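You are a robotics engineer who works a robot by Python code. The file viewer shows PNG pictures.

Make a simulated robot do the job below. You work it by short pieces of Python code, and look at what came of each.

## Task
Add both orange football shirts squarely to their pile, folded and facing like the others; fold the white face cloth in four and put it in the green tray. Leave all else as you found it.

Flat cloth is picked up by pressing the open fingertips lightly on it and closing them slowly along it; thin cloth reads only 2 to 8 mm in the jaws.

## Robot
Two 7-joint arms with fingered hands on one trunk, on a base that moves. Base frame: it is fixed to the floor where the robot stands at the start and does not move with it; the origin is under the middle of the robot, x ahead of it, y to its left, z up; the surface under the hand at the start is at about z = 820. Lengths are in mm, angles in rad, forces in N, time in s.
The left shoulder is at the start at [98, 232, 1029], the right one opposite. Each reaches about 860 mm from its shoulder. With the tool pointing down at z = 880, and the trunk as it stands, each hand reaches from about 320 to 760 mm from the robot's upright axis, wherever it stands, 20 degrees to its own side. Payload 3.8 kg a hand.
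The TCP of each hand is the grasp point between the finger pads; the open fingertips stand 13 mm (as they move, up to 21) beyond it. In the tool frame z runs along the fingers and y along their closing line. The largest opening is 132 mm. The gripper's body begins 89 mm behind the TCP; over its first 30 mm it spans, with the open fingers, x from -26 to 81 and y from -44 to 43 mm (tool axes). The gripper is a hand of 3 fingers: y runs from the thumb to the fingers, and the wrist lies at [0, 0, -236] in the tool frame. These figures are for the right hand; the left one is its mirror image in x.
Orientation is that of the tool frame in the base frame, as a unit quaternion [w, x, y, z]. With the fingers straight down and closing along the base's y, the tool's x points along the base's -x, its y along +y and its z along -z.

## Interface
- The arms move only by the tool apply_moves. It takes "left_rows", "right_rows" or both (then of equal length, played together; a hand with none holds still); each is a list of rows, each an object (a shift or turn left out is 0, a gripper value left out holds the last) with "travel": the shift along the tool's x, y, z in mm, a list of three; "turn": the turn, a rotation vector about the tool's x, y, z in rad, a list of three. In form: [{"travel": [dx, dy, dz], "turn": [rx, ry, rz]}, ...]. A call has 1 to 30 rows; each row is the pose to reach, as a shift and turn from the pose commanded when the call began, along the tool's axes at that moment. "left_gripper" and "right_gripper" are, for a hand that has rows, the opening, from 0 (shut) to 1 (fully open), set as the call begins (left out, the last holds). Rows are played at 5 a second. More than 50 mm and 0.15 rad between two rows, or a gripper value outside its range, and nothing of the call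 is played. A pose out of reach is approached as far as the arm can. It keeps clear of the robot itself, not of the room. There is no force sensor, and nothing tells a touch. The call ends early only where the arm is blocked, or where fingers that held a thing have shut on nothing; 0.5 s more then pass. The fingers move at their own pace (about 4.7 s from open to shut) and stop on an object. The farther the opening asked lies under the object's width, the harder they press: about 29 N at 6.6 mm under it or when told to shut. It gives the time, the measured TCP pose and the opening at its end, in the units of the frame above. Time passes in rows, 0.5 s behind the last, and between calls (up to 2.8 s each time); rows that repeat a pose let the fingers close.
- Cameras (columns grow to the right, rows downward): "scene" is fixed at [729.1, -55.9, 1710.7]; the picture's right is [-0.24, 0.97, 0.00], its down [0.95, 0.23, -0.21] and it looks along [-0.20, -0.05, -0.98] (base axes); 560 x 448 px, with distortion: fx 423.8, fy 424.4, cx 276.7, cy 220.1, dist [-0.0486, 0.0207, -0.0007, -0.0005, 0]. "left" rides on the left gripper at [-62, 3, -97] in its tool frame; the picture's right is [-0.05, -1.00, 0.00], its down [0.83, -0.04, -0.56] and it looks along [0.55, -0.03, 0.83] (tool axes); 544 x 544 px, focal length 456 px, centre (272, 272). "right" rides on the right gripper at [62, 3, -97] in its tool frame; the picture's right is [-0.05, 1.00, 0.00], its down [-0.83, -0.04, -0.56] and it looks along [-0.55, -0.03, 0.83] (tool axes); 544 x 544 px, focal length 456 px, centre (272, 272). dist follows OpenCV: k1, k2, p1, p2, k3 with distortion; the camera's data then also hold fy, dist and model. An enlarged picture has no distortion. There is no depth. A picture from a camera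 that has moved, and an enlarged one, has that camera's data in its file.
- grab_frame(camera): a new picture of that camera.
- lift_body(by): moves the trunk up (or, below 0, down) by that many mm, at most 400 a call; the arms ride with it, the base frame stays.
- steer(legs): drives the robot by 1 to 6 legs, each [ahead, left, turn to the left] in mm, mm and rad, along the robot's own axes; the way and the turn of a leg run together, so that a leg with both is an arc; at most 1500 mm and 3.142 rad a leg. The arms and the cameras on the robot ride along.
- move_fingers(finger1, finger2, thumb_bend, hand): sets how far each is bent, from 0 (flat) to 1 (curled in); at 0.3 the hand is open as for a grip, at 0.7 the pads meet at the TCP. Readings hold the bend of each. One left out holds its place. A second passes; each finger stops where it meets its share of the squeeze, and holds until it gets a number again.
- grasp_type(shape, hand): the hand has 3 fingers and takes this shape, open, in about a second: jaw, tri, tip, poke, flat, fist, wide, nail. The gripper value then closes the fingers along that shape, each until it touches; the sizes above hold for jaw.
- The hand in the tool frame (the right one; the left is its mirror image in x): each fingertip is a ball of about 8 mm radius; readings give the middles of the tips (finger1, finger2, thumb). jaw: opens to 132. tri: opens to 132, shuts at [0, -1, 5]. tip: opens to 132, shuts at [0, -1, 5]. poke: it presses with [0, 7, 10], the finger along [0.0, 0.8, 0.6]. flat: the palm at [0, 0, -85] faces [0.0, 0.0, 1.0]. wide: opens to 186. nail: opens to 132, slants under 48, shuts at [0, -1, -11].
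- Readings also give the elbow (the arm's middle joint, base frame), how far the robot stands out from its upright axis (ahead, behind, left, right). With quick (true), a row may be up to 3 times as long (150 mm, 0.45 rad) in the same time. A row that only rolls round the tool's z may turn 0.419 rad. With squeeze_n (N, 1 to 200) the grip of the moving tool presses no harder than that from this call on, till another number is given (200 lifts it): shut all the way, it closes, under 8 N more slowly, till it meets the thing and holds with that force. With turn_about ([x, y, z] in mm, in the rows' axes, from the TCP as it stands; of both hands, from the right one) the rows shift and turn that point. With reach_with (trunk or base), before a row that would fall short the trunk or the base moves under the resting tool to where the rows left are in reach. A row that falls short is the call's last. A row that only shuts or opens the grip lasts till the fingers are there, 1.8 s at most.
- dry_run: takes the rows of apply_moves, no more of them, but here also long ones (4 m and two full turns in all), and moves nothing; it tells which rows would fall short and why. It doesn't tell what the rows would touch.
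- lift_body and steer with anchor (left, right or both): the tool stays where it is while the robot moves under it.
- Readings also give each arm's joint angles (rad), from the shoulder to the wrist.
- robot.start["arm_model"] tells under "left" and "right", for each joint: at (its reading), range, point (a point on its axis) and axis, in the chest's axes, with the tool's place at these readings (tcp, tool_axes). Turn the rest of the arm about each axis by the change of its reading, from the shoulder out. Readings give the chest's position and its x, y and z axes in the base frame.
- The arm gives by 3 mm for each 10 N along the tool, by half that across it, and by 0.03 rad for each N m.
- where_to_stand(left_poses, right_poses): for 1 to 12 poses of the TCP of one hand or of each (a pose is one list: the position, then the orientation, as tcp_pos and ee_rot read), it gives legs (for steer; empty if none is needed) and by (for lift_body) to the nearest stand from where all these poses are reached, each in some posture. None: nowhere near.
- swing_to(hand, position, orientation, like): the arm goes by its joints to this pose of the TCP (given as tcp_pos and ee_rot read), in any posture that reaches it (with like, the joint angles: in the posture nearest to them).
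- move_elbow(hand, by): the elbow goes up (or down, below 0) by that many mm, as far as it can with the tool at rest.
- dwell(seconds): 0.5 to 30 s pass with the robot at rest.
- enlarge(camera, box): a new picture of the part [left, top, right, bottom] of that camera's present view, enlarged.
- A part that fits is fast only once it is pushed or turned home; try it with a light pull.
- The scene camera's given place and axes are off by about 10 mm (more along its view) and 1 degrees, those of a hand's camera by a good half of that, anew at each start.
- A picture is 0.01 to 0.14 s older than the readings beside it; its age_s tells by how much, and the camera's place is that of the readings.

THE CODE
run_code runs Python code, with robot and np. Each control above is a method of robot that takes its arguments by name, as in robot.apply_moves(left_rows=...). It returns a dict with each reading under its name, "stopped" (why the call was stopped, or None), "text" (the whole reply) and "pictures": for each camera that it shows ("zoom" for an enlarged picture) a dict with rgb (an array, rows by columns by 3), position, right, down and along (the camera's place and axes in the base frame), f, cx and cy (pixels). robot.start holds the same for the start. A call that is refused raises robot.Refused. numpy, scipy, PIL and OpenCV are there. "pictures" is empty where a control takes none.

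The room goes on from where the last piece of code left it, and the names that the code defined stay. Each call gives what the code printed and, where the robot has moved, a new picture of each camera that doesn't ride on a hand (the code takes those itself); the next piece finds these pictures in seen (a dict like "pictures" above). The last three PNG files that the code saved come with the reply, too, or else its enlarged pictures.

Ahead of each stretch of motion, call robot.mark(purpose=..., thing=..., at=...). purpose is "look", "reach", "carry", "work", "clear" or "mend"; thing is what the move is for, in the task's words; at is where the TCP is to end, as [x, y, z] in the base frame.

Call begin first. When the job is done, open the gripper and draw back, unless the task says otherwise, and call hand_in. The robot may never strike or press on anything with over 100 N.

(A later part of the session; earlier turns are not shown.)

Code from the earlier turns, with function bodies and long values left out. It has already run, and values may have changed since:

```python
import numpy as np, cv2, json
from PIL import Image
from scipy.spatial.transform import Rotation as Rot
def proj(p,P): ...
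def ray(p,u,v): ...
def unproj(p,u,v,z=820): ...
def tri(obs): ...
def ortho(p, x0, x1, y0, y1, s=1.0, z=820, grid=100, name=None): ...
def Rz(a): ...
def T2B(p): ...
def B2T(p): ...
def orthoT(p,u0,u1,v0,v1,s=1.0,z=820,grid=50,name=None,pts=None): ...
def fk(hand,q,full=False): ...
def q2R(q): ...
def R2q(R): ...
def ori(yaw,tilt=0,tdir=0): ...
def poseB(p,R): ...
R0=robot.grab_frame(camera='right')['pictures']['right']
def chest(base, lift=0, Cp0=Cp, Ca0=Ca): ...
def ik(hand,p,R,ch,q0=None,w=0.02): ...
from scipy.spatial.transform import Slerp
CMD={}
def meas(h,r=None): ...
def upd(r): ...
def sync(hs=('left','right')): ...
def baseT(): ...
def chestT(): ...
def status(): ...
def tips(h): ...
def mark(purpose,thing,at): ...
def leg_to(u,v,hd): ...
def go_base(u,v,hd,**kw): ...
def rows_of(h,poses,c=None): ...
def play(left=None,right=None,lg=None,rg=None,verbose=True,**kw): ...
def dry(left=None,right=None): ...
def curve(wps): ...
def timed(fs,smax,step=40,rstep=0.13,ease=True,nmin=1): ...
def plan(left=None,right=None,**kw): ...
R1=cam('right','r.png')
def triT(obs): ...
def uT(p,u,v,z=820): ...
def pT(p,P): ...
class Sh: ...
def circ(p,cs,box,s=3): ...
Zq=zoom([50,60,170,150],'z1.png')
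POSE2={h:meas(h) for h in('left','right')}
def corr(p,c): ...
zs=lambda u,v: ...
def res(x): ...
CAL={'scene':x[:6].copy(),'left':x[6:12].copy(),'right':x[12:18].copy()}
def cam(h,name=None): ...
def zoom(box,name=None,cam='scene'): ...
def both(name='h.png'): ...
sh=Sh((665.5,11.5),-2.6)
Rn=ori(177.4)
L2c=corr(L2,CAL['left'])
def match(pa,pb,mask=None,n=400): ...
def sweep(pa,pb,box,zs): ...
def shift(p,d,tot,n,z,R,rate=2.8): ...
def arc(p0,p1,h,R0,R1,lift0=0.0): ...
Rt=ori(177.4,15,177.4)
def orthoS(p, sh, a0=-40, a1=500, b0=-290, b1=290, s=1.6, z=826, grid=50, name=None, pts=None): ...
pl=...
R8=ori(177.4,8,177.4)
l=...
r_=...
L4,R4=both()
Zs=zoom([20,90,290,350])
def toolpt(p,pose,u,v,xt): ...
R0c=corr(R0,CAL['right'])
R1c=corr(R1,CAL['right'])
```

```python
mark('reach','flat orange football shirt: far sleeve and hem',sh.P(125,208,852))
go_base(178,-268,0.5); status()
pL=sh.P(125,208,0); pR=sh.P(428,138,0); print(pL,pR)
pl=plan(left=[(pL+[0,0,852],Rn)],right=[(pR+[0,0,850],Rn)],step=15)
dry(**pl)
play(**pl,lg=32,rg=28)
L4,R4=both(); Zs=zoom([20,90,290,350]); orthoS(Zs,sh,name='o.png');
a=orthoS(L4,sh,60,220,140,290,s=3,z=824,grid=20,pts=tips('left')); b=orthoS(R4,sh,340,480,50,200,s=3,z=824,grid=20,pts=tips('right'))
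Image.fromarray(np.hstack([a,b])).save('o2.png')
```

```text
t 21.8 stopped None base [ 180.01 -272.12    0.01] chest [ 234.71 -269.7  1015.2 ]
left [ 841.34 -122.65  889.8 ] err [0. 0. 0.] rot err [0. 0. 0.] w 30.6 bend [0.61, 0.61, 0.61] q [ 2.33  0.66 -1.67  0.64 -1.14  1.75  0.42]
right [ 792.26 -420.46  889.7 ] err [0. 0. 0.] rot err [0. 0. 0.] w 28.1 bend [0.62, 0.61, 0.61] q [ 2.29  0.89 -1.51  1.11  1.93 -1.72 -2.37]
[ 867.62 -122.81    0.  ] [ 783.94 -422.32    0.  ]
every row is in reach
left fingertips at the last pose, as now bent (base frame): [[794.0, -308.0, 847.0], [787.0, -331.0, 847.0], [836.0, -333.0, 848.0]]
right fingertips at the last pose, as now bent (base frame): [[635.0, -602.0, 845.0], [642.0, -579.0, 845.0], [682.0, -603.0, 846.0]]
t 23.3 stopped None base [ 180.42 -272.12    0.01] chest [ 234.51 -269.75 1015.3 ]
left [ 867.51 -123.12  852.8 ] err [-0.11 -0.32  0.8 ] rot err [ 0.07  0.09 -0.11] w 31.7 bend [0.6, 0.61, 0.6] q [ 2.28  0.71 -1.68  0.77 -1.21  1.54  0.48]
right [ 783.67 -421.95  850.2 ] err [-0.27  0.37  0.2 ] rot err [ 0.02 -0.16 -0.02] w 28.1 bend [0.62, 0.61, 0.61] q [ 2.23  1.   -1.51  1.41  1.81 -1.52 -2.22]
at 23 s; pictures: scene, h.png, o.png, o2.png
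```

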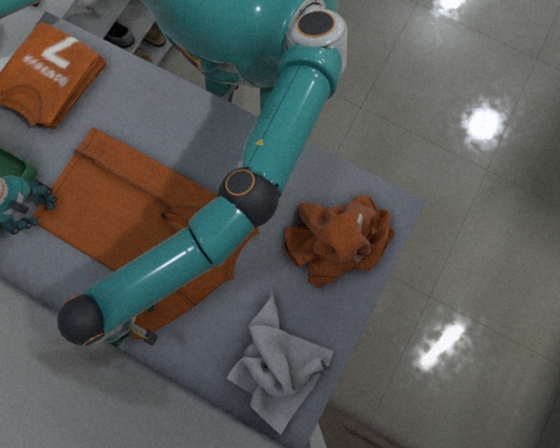

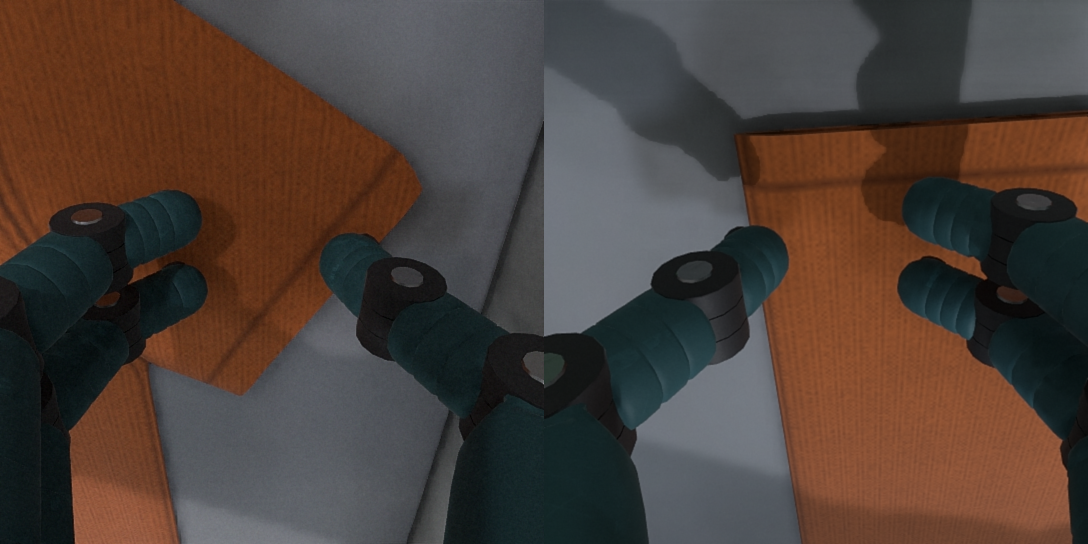

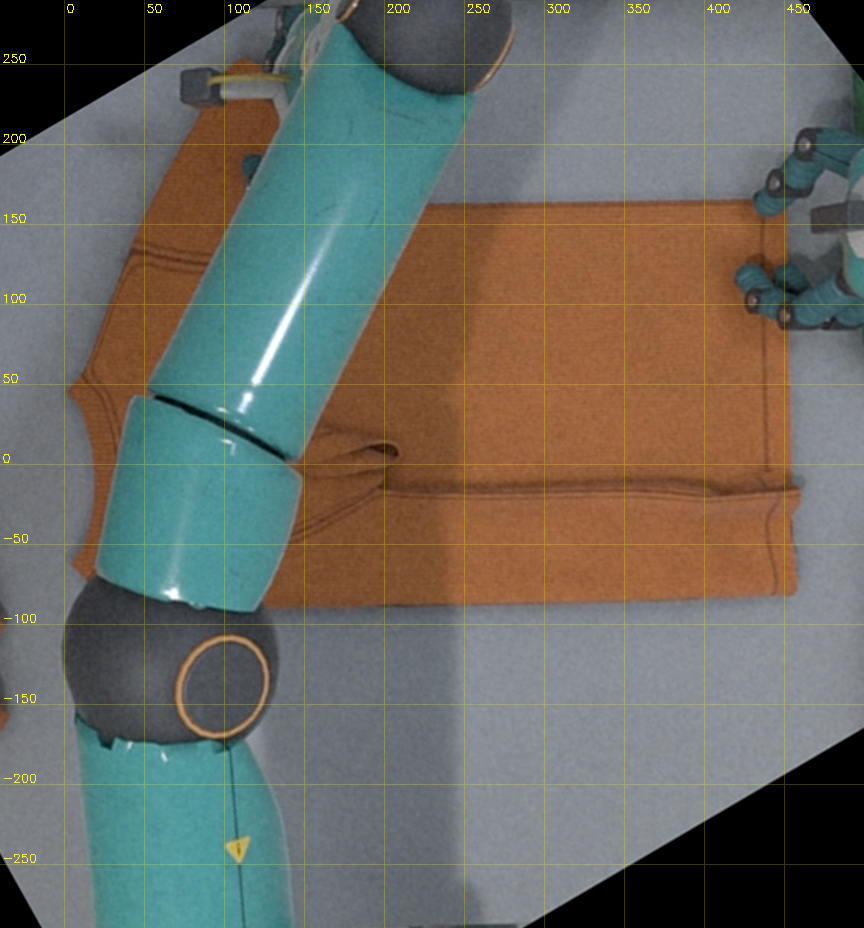

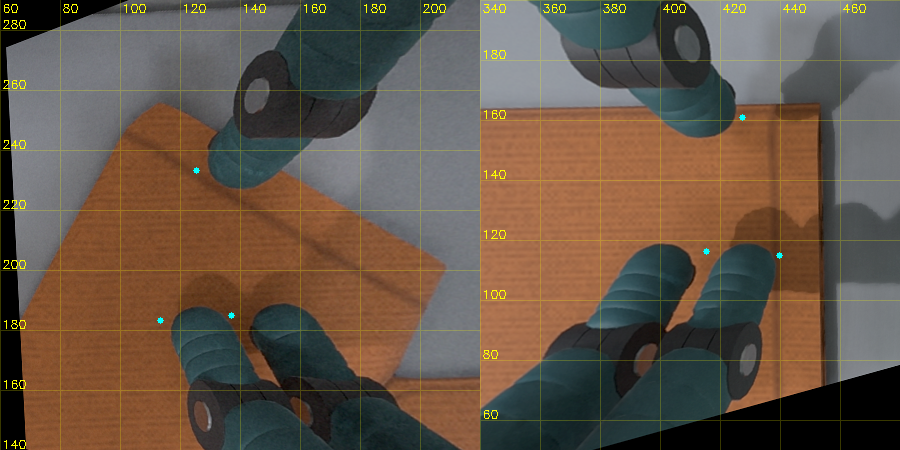

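```python
pL=sh.P(125,212,0); pR=sh.P(426,138,0); Rf=ori(177.4,1.2,177.4)
mark('reach','flat orange football shirt: far sleeve and hem',pL+[0,0,835])
play(left=[(pL+[0,0,z],Rf) for z in(843,837,835)],right=[(pR+[0,0,z],Rf) for z in(840,834,831.5)])
```

```text
t 24.3 stopped None base [ 180.42 -272.12    0.01] chest [ 233.62 -269.86 1015.3 ]
left [ 871.51 -123.07  840.4 ] err [-0.1  -0.08  5.4 ] rot err [-0.06 -0.3  -0.02] w 32.0 bend [0.6, 0.6, 0.6] q [ 2.26  0.67 -1.67  0.69 -1.21  1.55  0.44]
right [ 783.   -420.05  833.9 ] err [-1.03  0.27  2.4 ] rot err [-0.02  0.11 -0.02] w 28.1 bend [0.62, 0.62, 0.61] q [ 2.2   0.98 -1.51  1.38  1.81 -1.52 -2.23]
at 24 s; pictures: scene
```

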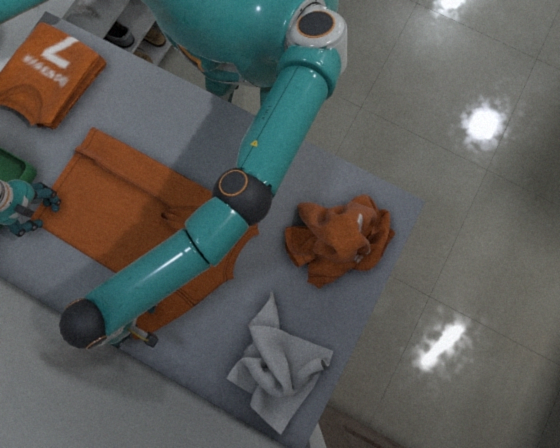

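```python
mark('reach','flat orange football shirt: pinch far sleeve and hem',pL-sh.b*16+[0,0,838])
r=play(left=shift(pL,-sh.b,16,7,837.5,Rf),right=shift(pR,-sh.b,14,7,831.5,Rf),lg=0,rg=0)
L4,R4=both(); Zs=zoom([20,90,290,350]); orthoS(Zs,sh,name='o.png');
```

```text
t 26.2 stopped None base [ 180.32 -272.14    0.01] chest [ 233.76 -269.62 1014.3 ]
left [ 854.9  -122.51  841.9 ] err [-0.73 -0.25  4.4 ] rot err [-0.08 -0.14 -0.11] w 0.0 bend [0.7, 0.71, 0.7] q [ 2.27  0.75 -1.67  0.86 -1.21  1.52  0.52]
right [ 769.78 -419.49  834.8 ] err [-0.26  0.2   3.3 ] rot err [ 0.16 -0.04 -0.11] w 0.0 bend [0.71, 0.71, 0.7] q [ 2.22  1.02 -1.54  1.46  1.82 -1.5  -2.19]
at 26 s; pictures: scene, h.png, o.png
```

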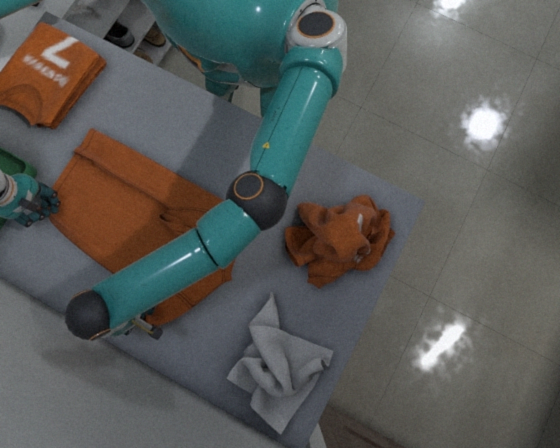

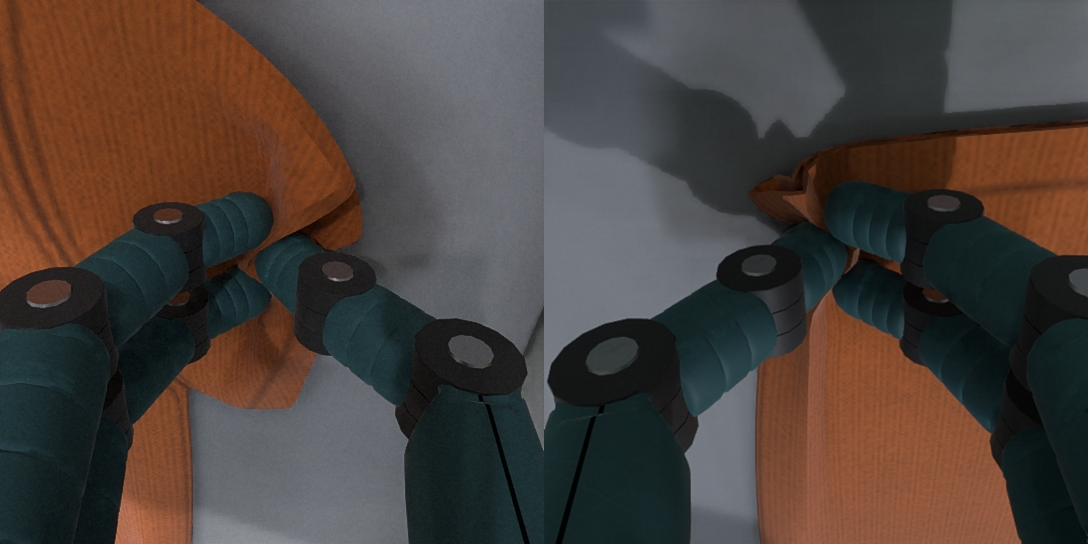

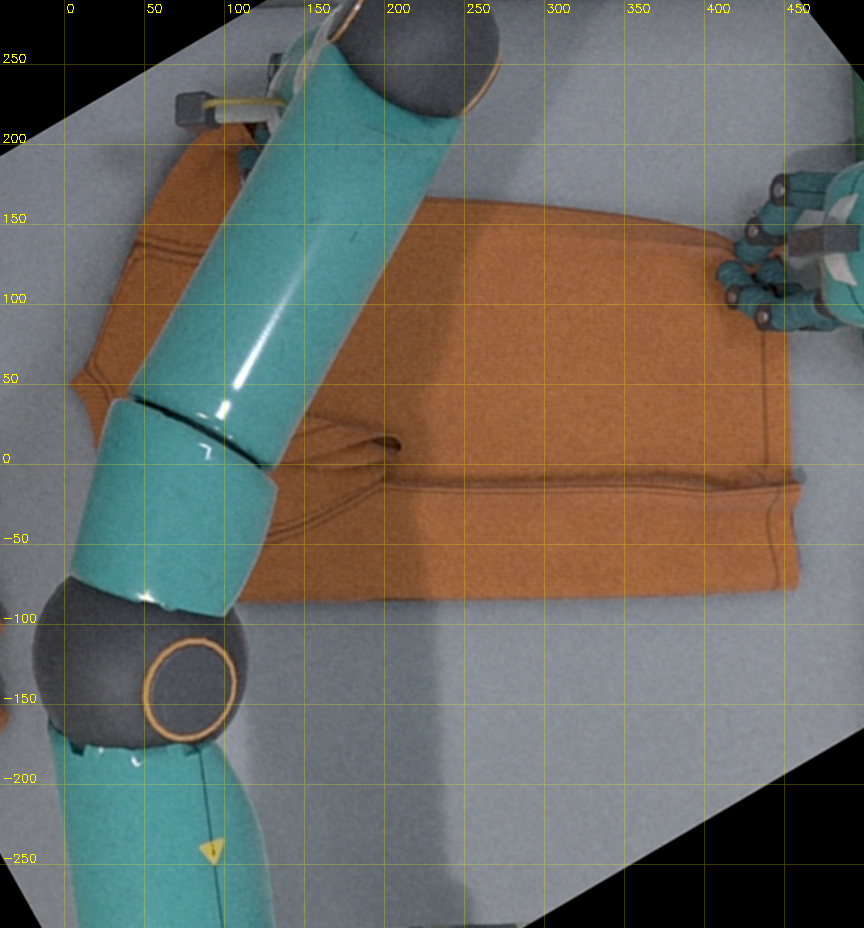

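```python
R5=ori(177.4,6,-2.6)
eL=sh.P(125,8,860); eR=sh.P(426,52,847)
l,r_=timed([arc(CMD['left'][0],eL,62,Rf,R5),arc(CMD['right'][0],eR,28,Rf,R5)],1,step=22)
print(len(l))
mark('work','flat orange football shirt: fold far side in',eL)
play(left=l,right=r_)
L4,R4=both(); Zs=zoom([20,90,290,350]); orthoS(Zs,sh,name='o.png');
```

```text
14
t 29.8 stopped None base [ 180.42 -272.12    0.01] chest [ 234.32 -269.79 1015.7 ]
left [ 667.92 -113.76  860.2 ] err [ 0.09 -0.03  0.2 ] rot err [-0.39  0.15  0.19] w 0.0 bend [0.71, 0.71, 0.7] q [ 2.43  1.26 -1.7   2.03 -1.34  1.33  1.19]
right [ 697.74 -416.28  847.5 ] err [-0.38  0.14  0.5 ] rot err [-0.    0.43  0.12] w 0.0 bend [0.72, 0.71, 0.7] q [ 2.27  1.19 -1.53  1.91  1.73 -1.42 -1.89]
at 30 s; pictures: scene, h.png, o.png
```

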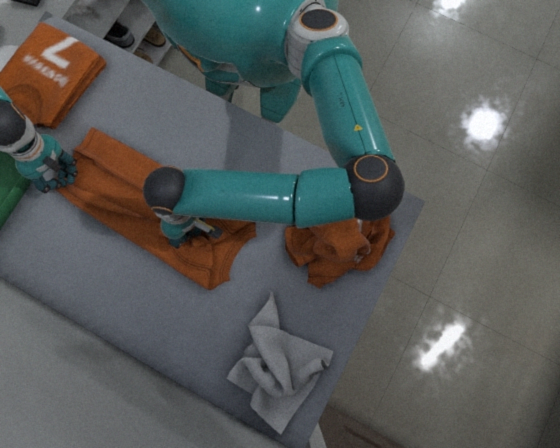

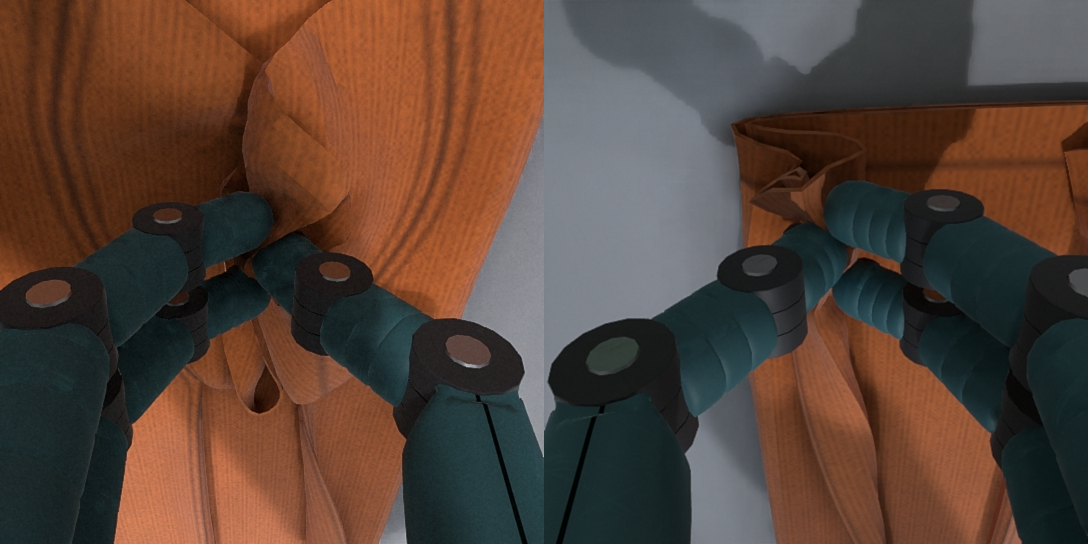

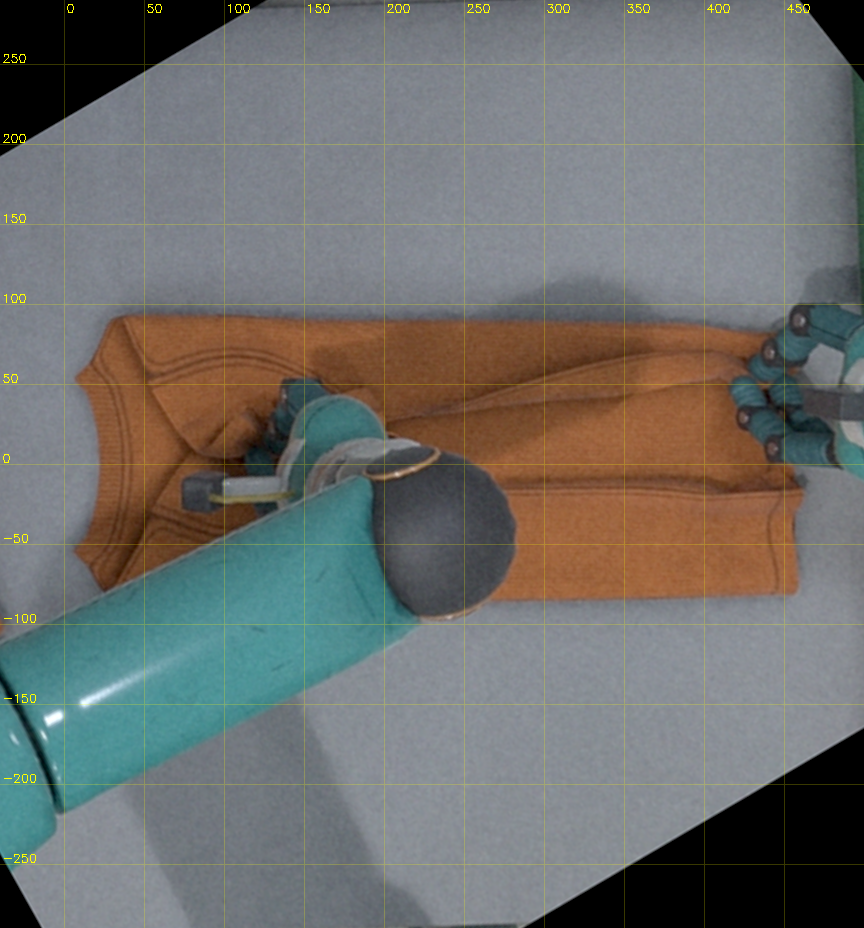

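```python
l=[(sh.P(125,8-d,z),R5) for d,z in((2,858),(4,856),(7,855),(12,855),(24,855),(40,855),(56,858),(68,868),(74,886),(76,905))]
r_=[(sh.P(426,52-d,z),R5) for d,z in((6,845),(10,844),(13,844),(18,844),(28,844),(40,845),(54,850),(68,862),(84,880),(100,895))]
mark('clear','flat orange football shirt: let go of the far flap',l[-1][0])
play(left=l,right=r_,lg=30,rg=28)
L4,R4=both(); Zs=zoom([20,90,290,350]); orthoS(Zs,sh,name='o.png');
Zqc=corr(Zq,CAL['scene'])
def toolpt_y(p,pose,u,v,yt):
    P,R=pose; o=R.T@(B2T(p['position'])-P); d=R.T@B2T(ray(p,u,v)); return o+d*(yt-o[1])/d[1]
Zh=zoom([0,70,130,190],'z1.png'); PH=meas('right')
```

```text
t 32.2 stopped None base [ 180.32 -272.14    0.01] chest [ 233.98 -269.67 1016.  ]
left [ 591.29 -109.93  905.5 ] err [-0.61  0.36  0.5 ] rot err [-0.18 -0.32  0.27] w 31.3 bend [0.61, 0.61, 0.6] q [ 2.56  1.38 -1.63  2.28 -1.24  1.41  1.34]
right [ 597.76 -411.7   895.6 ] err [-0.47  0.19  0.6 ] rot err [ 0.22 -0.2   0.13] w 28.8 bend [0.61, 0.61, 0.61] q [ 2.38  1.3  -1.44  2.25  1.85 -1.49 -1.64]
at 32 s; pictures: scene, h.png, o.png, z1.png
```

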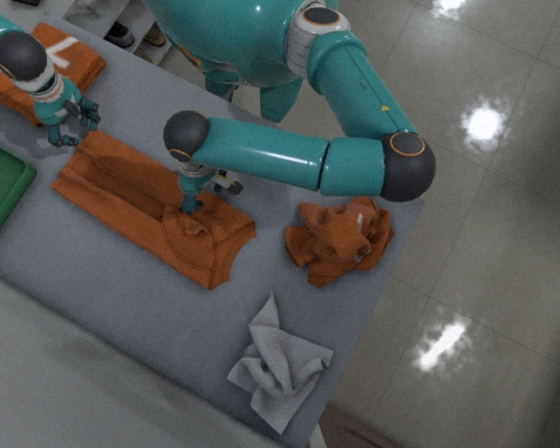

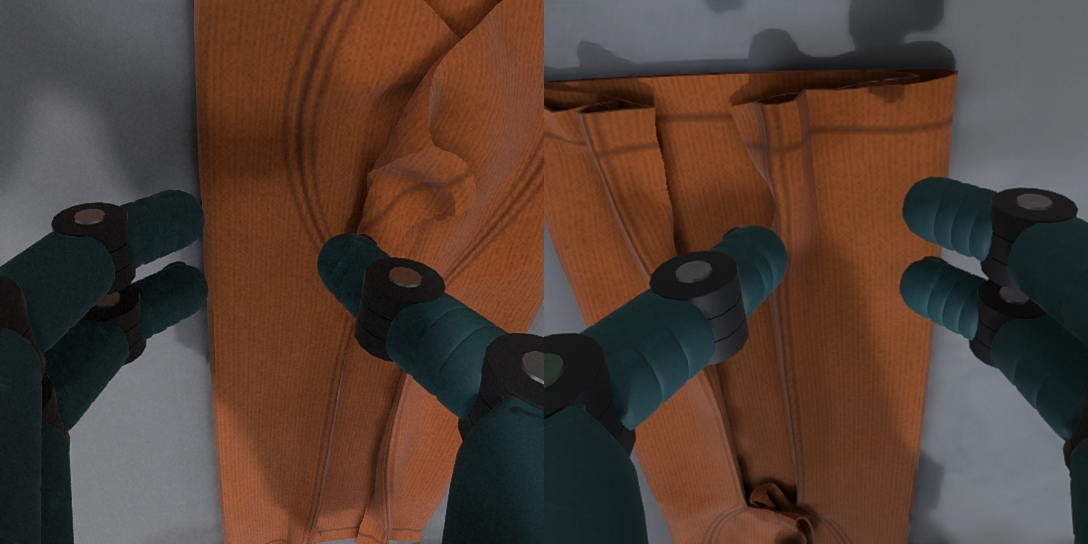

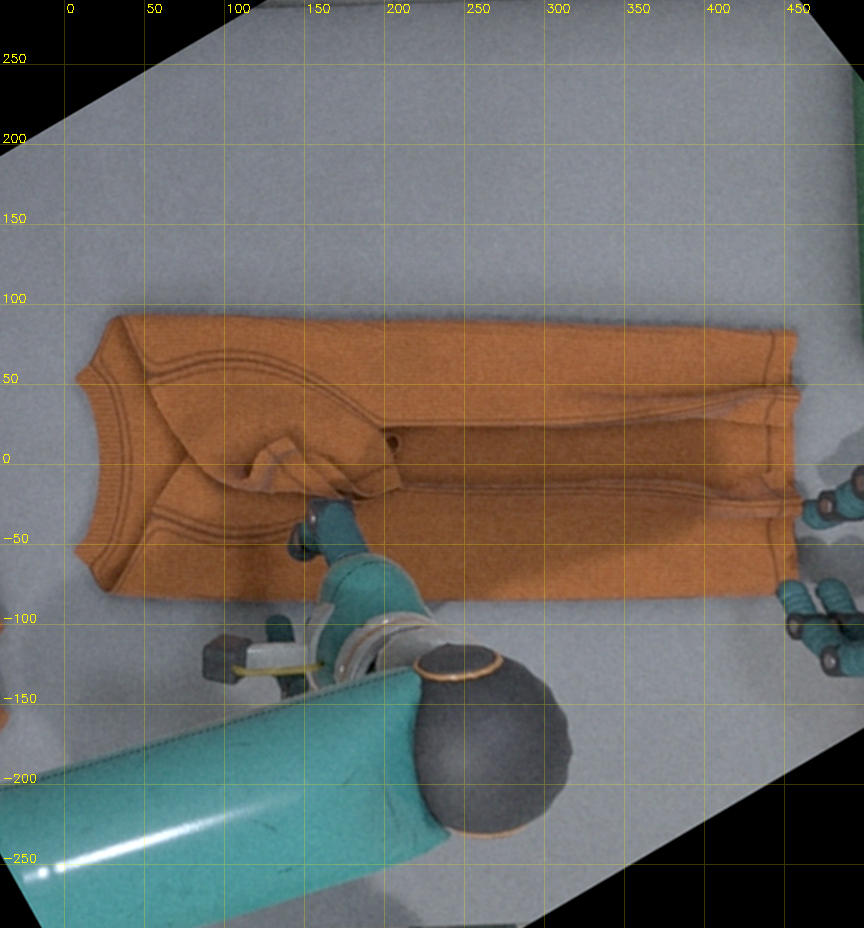

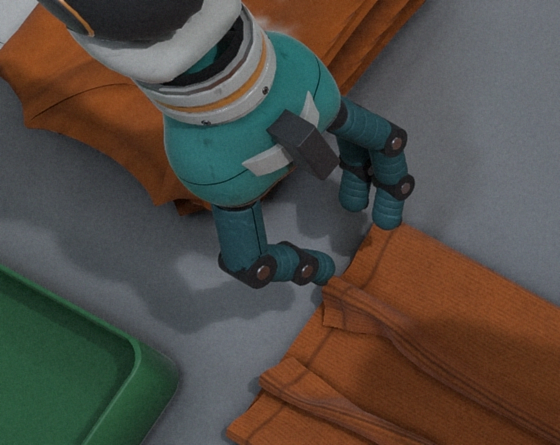

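```python
print([toolpt_y(Zh,PH,*uv,0) for uv in((277,122),(331,172),(304,147))])
Rl=ori(87.4,5,177.4); Rr=ori(87.4,5,-2.6)
hl=sh.P(432,64,838); hr=sh.P(432,-62,836)
pl=plan(left=[(sh.P(300,60,915),ori(130)),(hl+[0,0,22],Rl)],right=[(sh.P(430,-60,880),ori(130)),(hr+[0,0,22],Rr)])
dry(**pl)
l,r_=timed([arc(hl,sh.P(50,66,855),130,Rl,Rl),arc(hr,sh.P(50,-60,853),130,Rr,Rr)],1,step=40)
dry(left=pl['left'][::2]+l,right=pl['right'][::2]+r_)
```

```text
[array([ -25.01,    0.  , -132.44]), array([ -42.17,    0.  , -101.96]), array([ -33.43,    0.  , -117.47])]
every row is in reach
left fingertips at the last pose, as now bent (base frame): [[605.0, -561.0, 855.0], [582.0, -554.0, 857.0], [581.0, -603.0, 857.0]]
right fingertips at the last pose, as now bent (base frame): [[462.0, -520.0, 853.0], [485.0, -526.0, 855.0], [461.0, -567.0, 855.0]]
every row is in reach
left fingertips at the last pose, as now bent (base frame): [[715.0, -195.0, 849.0], [692.0, -188.0, 851.0], [691.0, -237.0, 851.0]]
right fingertips at the last pose, as now bent (base frame): [[572.0, -154.0, 848.0], [595.0, -160.0, 850.0], [570.0, -201.0, 850.0]]
at 32 s; pictures: scene
```

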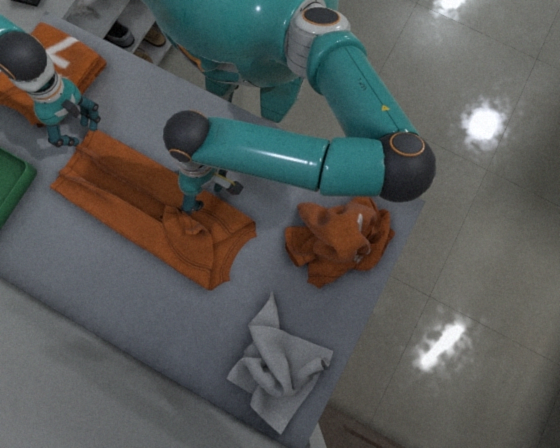

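```python
Rh=ori(87.4,1.0,87.4)
pL=sh.P(428,64,0); pR=sh.P(428,-62,0)
pl=plan(left=[(sh.P(280,50,905),ori(135)),(pL+[0,0,854],Rh)],right=[(sh.P(427,-60,880),ori(128)),(pR+[0,0,852],Rh)])
mark('reach','flat orange football shirt: hem corners',pL+[0,0,838])
play(**pl,lg=33,rg=33)
L4,R4=both()
a=orthoS(L4,sh,360,490,-10,120,s=3.5,z=829,grid=20,pts=tips('left')); b=orthoS(R4,sh,360,490,-120,10,s=3.5,z=829,grid=20,pts=tips('right'))
Image.fromarray(np.hstack([a,b])).save('o2.png')
```

```text
t 35.9 stopped None base [ 180.42 -272.12    0.01] chest [ 234.51 -269.75 1015.  ]
left [ 709.42 -418.97  854.2 ] err [-0.6  -0.01  0.2 ] rot err [0.03 0.14 0.19] w 33.1 bend [0.6, 0.6, 0.6] q [ 2.39  0.23 -1.49  0.93 -1.28  1.56 -0.41]
right [ 583.64 -413.31  852.2 ] err [-0.51 -0.07  0.2 ] rot err [ 0.04  0.03 -0.04] w 32.4 bend [0.6, 0.6, 0.6] q [ 2.41  1.3  -1.63  2.25  1.87 -1.35 -0.11]
at 36 s; pictures: scene, h.png, o2.png
```

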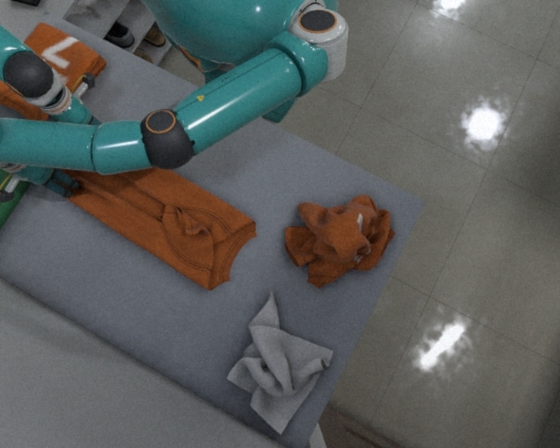

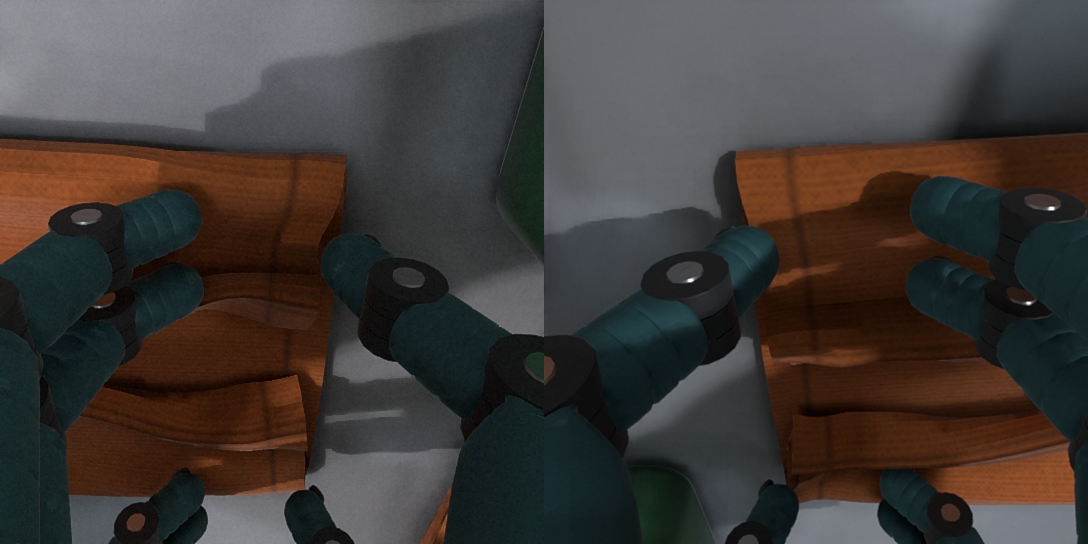

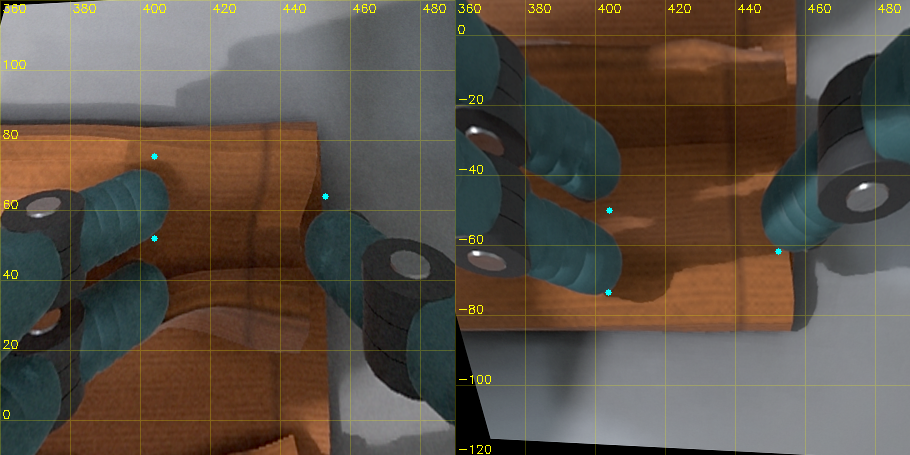

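```python
pL=sh.P(422,65,0); pR=sh.P(428,-64,0)
play(left=[(pL+[0,0,z],Rh) for z in(845,839,836.5)],right=[(pR+[0,0,z],Rh) for z in(842,835,832)])
```

```text
t 37.0 stopped None base [ 180.42 -272.12    0.01] chest [ 233.84 -269.5  1015.2 ]
left [ 710.85 -413.06  841.  ] err [-0.44 -0.05  4.5 ] rot err [ 0.04  0.03 -0.17] w 34.2 bend [0.6, 0.6, 0.6] q [ 2.37  0.25 -1.5   0.97 -1.3   1.54 -0.41]
right [ 582.18 -412.85  835.2 ] err [0.03 0.31 3.2 ] rot err [-0.05 -0.21 -0.04] w 33.1 bend [0.61, 0.6, 0.6] q [ 2.37  1.29 -1.64  2.27  1.82 -1.32 -0.09]
at 37 s; pictures: scene
```

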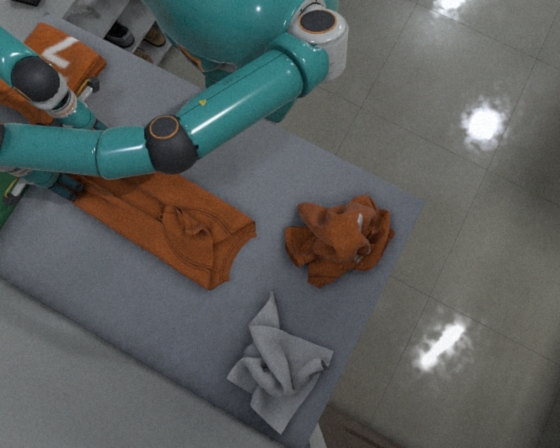

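```python
mark('reach','flat orange football shirt: pinch the hem corners',pL-sh.a*16+[0,0,838])
r=play(left=shift(pL,-sh.a,15,7,838.5,Rh),right=shift(pR,-sh.a,15,7,832.8,Rh),lg=0,rg=0)
L4,R4=both(); Zs=zoom([20,90,290,350]); orthoS(Zs,sh,name='o.png');
```

```text
t 38.9 stopped None base [ 180.39 -272.02    0.01] chest [ 233.74 -269.11 1015.1 ]
left [ 711.4  -396.86  842.5 ] err [-0.57  1.17  4.  ] rot err [-0.07  0.02 -0.17] w 0.0 bend [0.7, 0.7, 0.7] q [ 2.36  0.3  -1.5   1.04 -1.3   1.53 -0.39]
right [ 582.61 -396.99  835.8 ] err [-0.22  1.18  3.  ] rot err [-0.05 -0.21 -0.04] w 0.0 bend [0.71, 0.71, 0.67] q [ 2.38  1.24 -1.63  2.25  1.82 -1.32 -0.06]
at 40 s; pictures: scene, h.png, o.png
```

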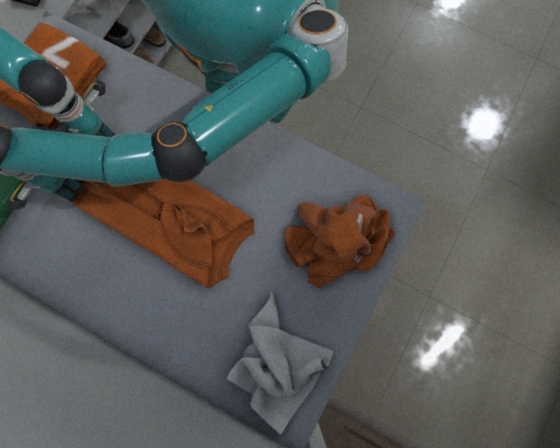

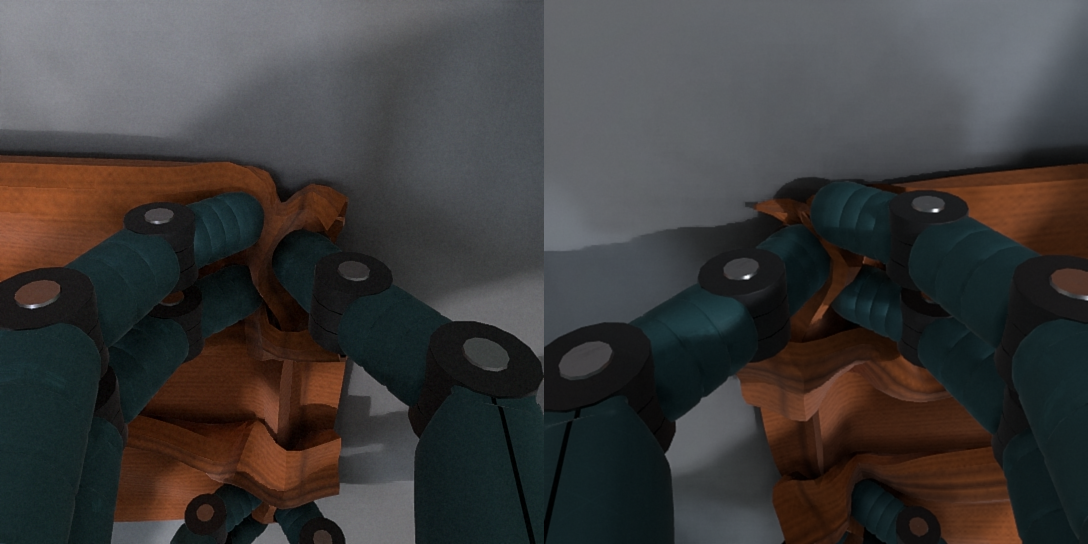

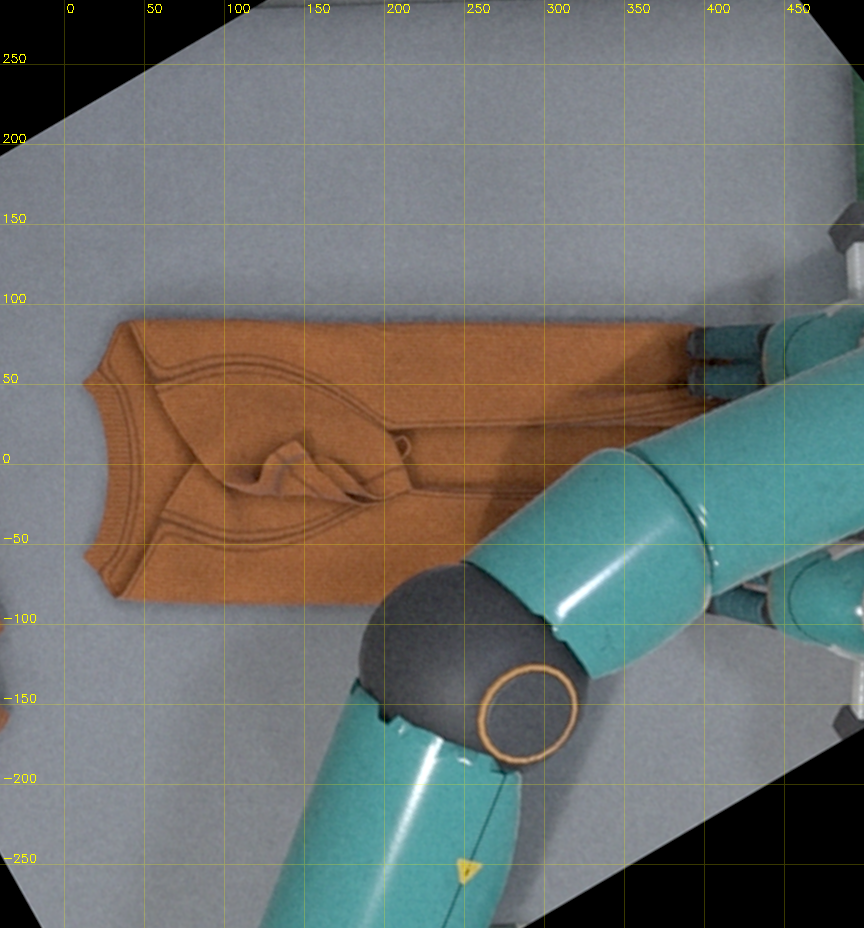

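```python
Re=ori(87.4,8,-92.6)
eL=sh.P(86,66,858); eR=sh.P(82,-63,853)
l,r_=timed([arc(CMD['left'][0],eL,112,Rh,Re),arc(CMD['right'][0],eR,112,Rh,Re)],1,step=28)
print(len(l))
mark('work','flat orange football shirt: fold hem up to the shoulders',eL)
play(left=l,right=r_)
L4,R4=both(); Zs=zoom([20,90,290,350]); orthoS(Zs,sh,name='o.png');
```

```text
18
t 43.7 stopped None base [ 180.42 -272.12    0.01] chest [ 234.42 -269.77 1014.8 ]
left [726.44 -77.45 858.3 ] err [-1.09 -0.05  0.3 ] rot err [ 0.14 -0.23 -0.3 ] w 0.0 bend [0.71, 0.71, 0.7] q [ 2.17  1.28 -1.44  1.71 -1.26  1.44 -0.73]
right [598.74 -67.74 853.6 ] err [-0.1  -0.18  0.6 ] rot err [0.12 0.03 0.15] w 0.0 bend [0.73, 0.72, 0.68] q [ 2.56  0.06 -1.62  1.03  2.05 -1.55 -0.09]
at 44 s; pictures: scene, h.png, o.png
```

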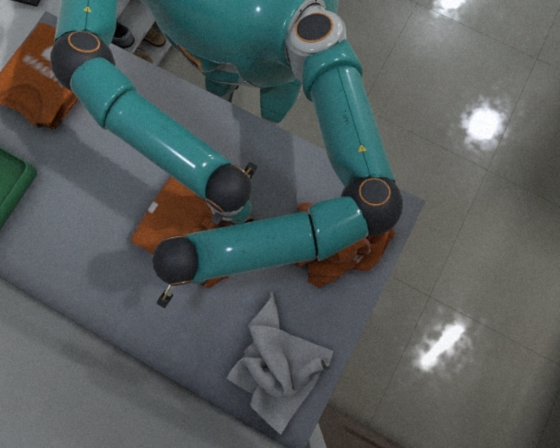

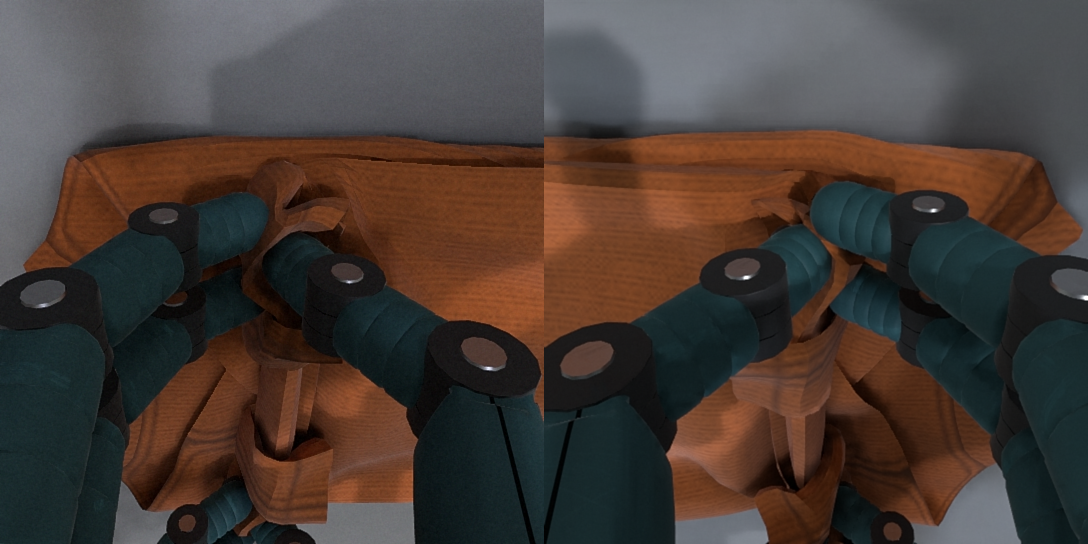

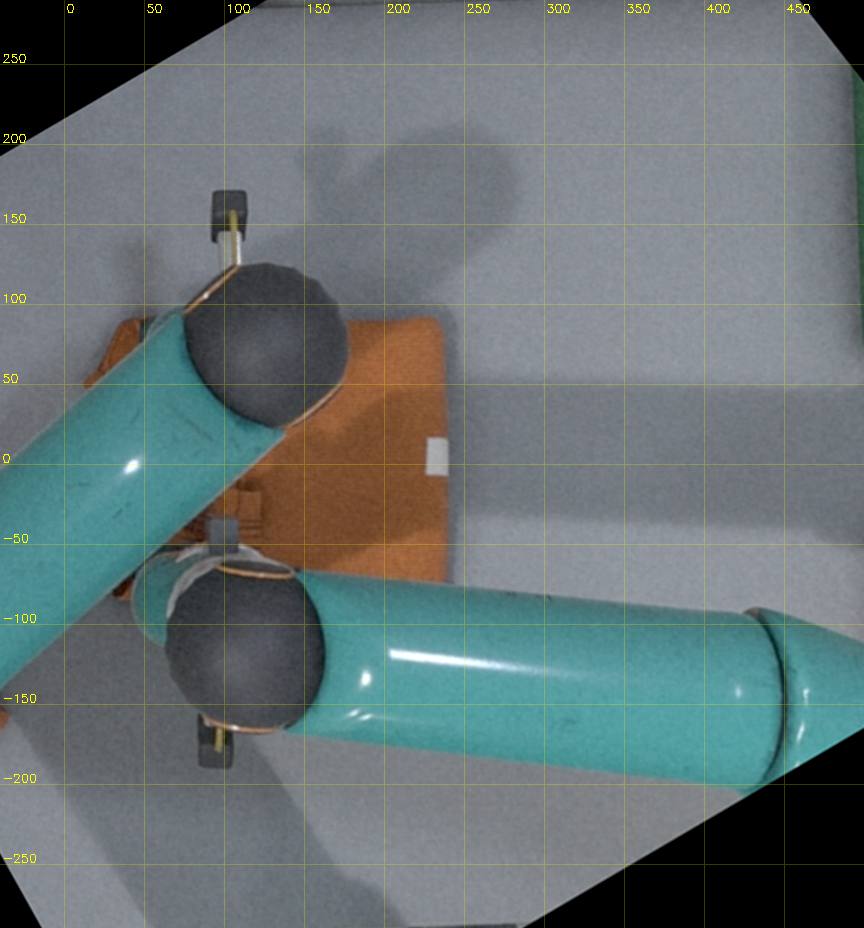

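```python
Rv=ori(87.4)
sl=Slerp([0,1],Rot.from_matrix(np.array([Re,ori(87.4,2,87.4)])))
prof=((2,-2,.2),(4,-4,.45),(7,-5,.7),(12,-5,.9),(22,-5,1),(36,-5,1),(52,-5,1),(66,-3,1),(73,5,1),(66,18,1),(50,24,1))
l=[(sh.P(86-d,66,858+z),sl(w).as_matrix()) for d,z,w in prof]
r_=[(sh.P(82-d*0.95,-63,853+z),sl(w).as_matrix()) for d,z,w in prof]
dry(left=l,right=r_)
mark('clear','flat orange football shirt: let go of the hem',l[-1][0])
play(left=l,right=r_,lg=38,rg=38)
L4,R4=both(); Zs=zoom([120,140,290,310],'z1.png')
a=orthoS(L4,sh,-20,130,-20,120,s=3.3,z=836,grid=20,pts=tips('left')); b=orthoS(R4,sh,-20,130,-120,20,s=3.3,z=833,grid=20,pts=tips('right'))
Image.fromarray(np.hstack([a,b])).save('o2.png')
```

```text
every row is in reach
left fingertips at the last pose, as now bent (base frame): [[715.0, -198.0, 877.0], [692.0, -192.0, 877.0], [699.0, -209.0, 878.0]]
right fingertips at the last pose, as now bent (base frame): [[567.0, -159.0, 873.0], [590.0, -163.0, 873.0], [575.0, -173.0, 874.0]]
t 46.3 stopped None base [ 180.32 -272.14    0.01] chest [ 234.3 -269.7 1016.2]
left [729.15 -27.67 882.2 ] err [-0.65 -0.22  0.2 ] rot err [-0.04  0.05 -0.04] w 37.8 bend [0.58, 0.58, 0.58] q [ 2.24  1.3  -1.48  1.68 -1.33  1.6  -0.75]
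right [600.29 -20.4  877.2 ] err [-0.71 -0.29  0.2 ] rot err [ 0.21 -0.16  0.3 ] w 38.9 bend [0.58, 0.59, 0.58] q [ 2.57  0.04 -1.54  0.97  2.04 -1.45 -0.1 ]
at 47 s; pictures: scene, h.png, z1.png, o2.png
```

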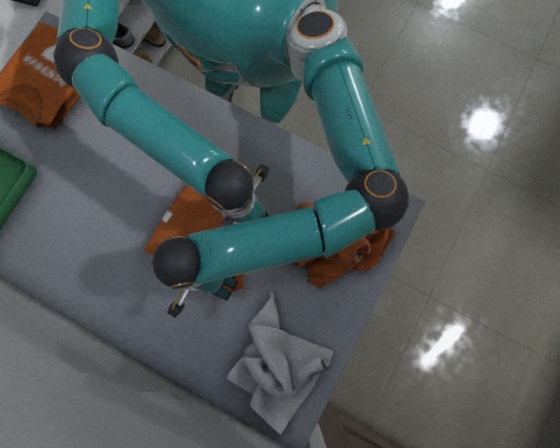

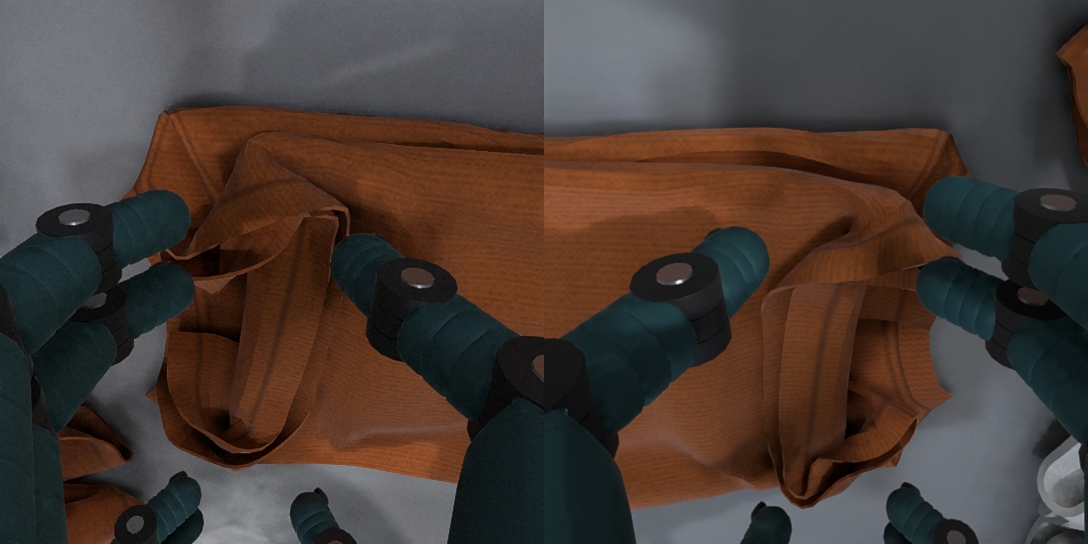

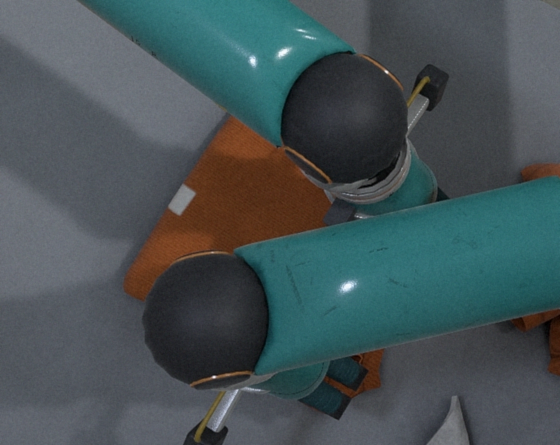

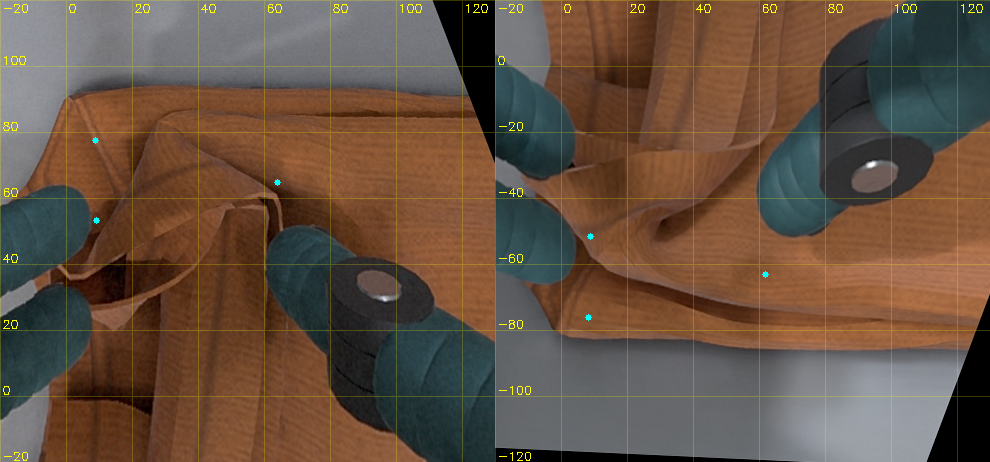

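```python
def bright(im,g=0.6): return np.clip((im/255.)**g*255,0,255).astype(np.uint8)
ZL=zoom([110,100,410,500],None,'left'); ZR=zoom([170,110,470,510],None,'right')
Image.fromarray(bright(ZL['rgb'])).save('z1.png'); Image.fromarray(bright(ZR['rgb'])).save('z2.png')
orthoS(Zs,sh,-60,260,-130,130,s=2.5,z=832,name='o.png');
```

```text
at 47 s; pictures: z1.png, z2.png, o.png
```

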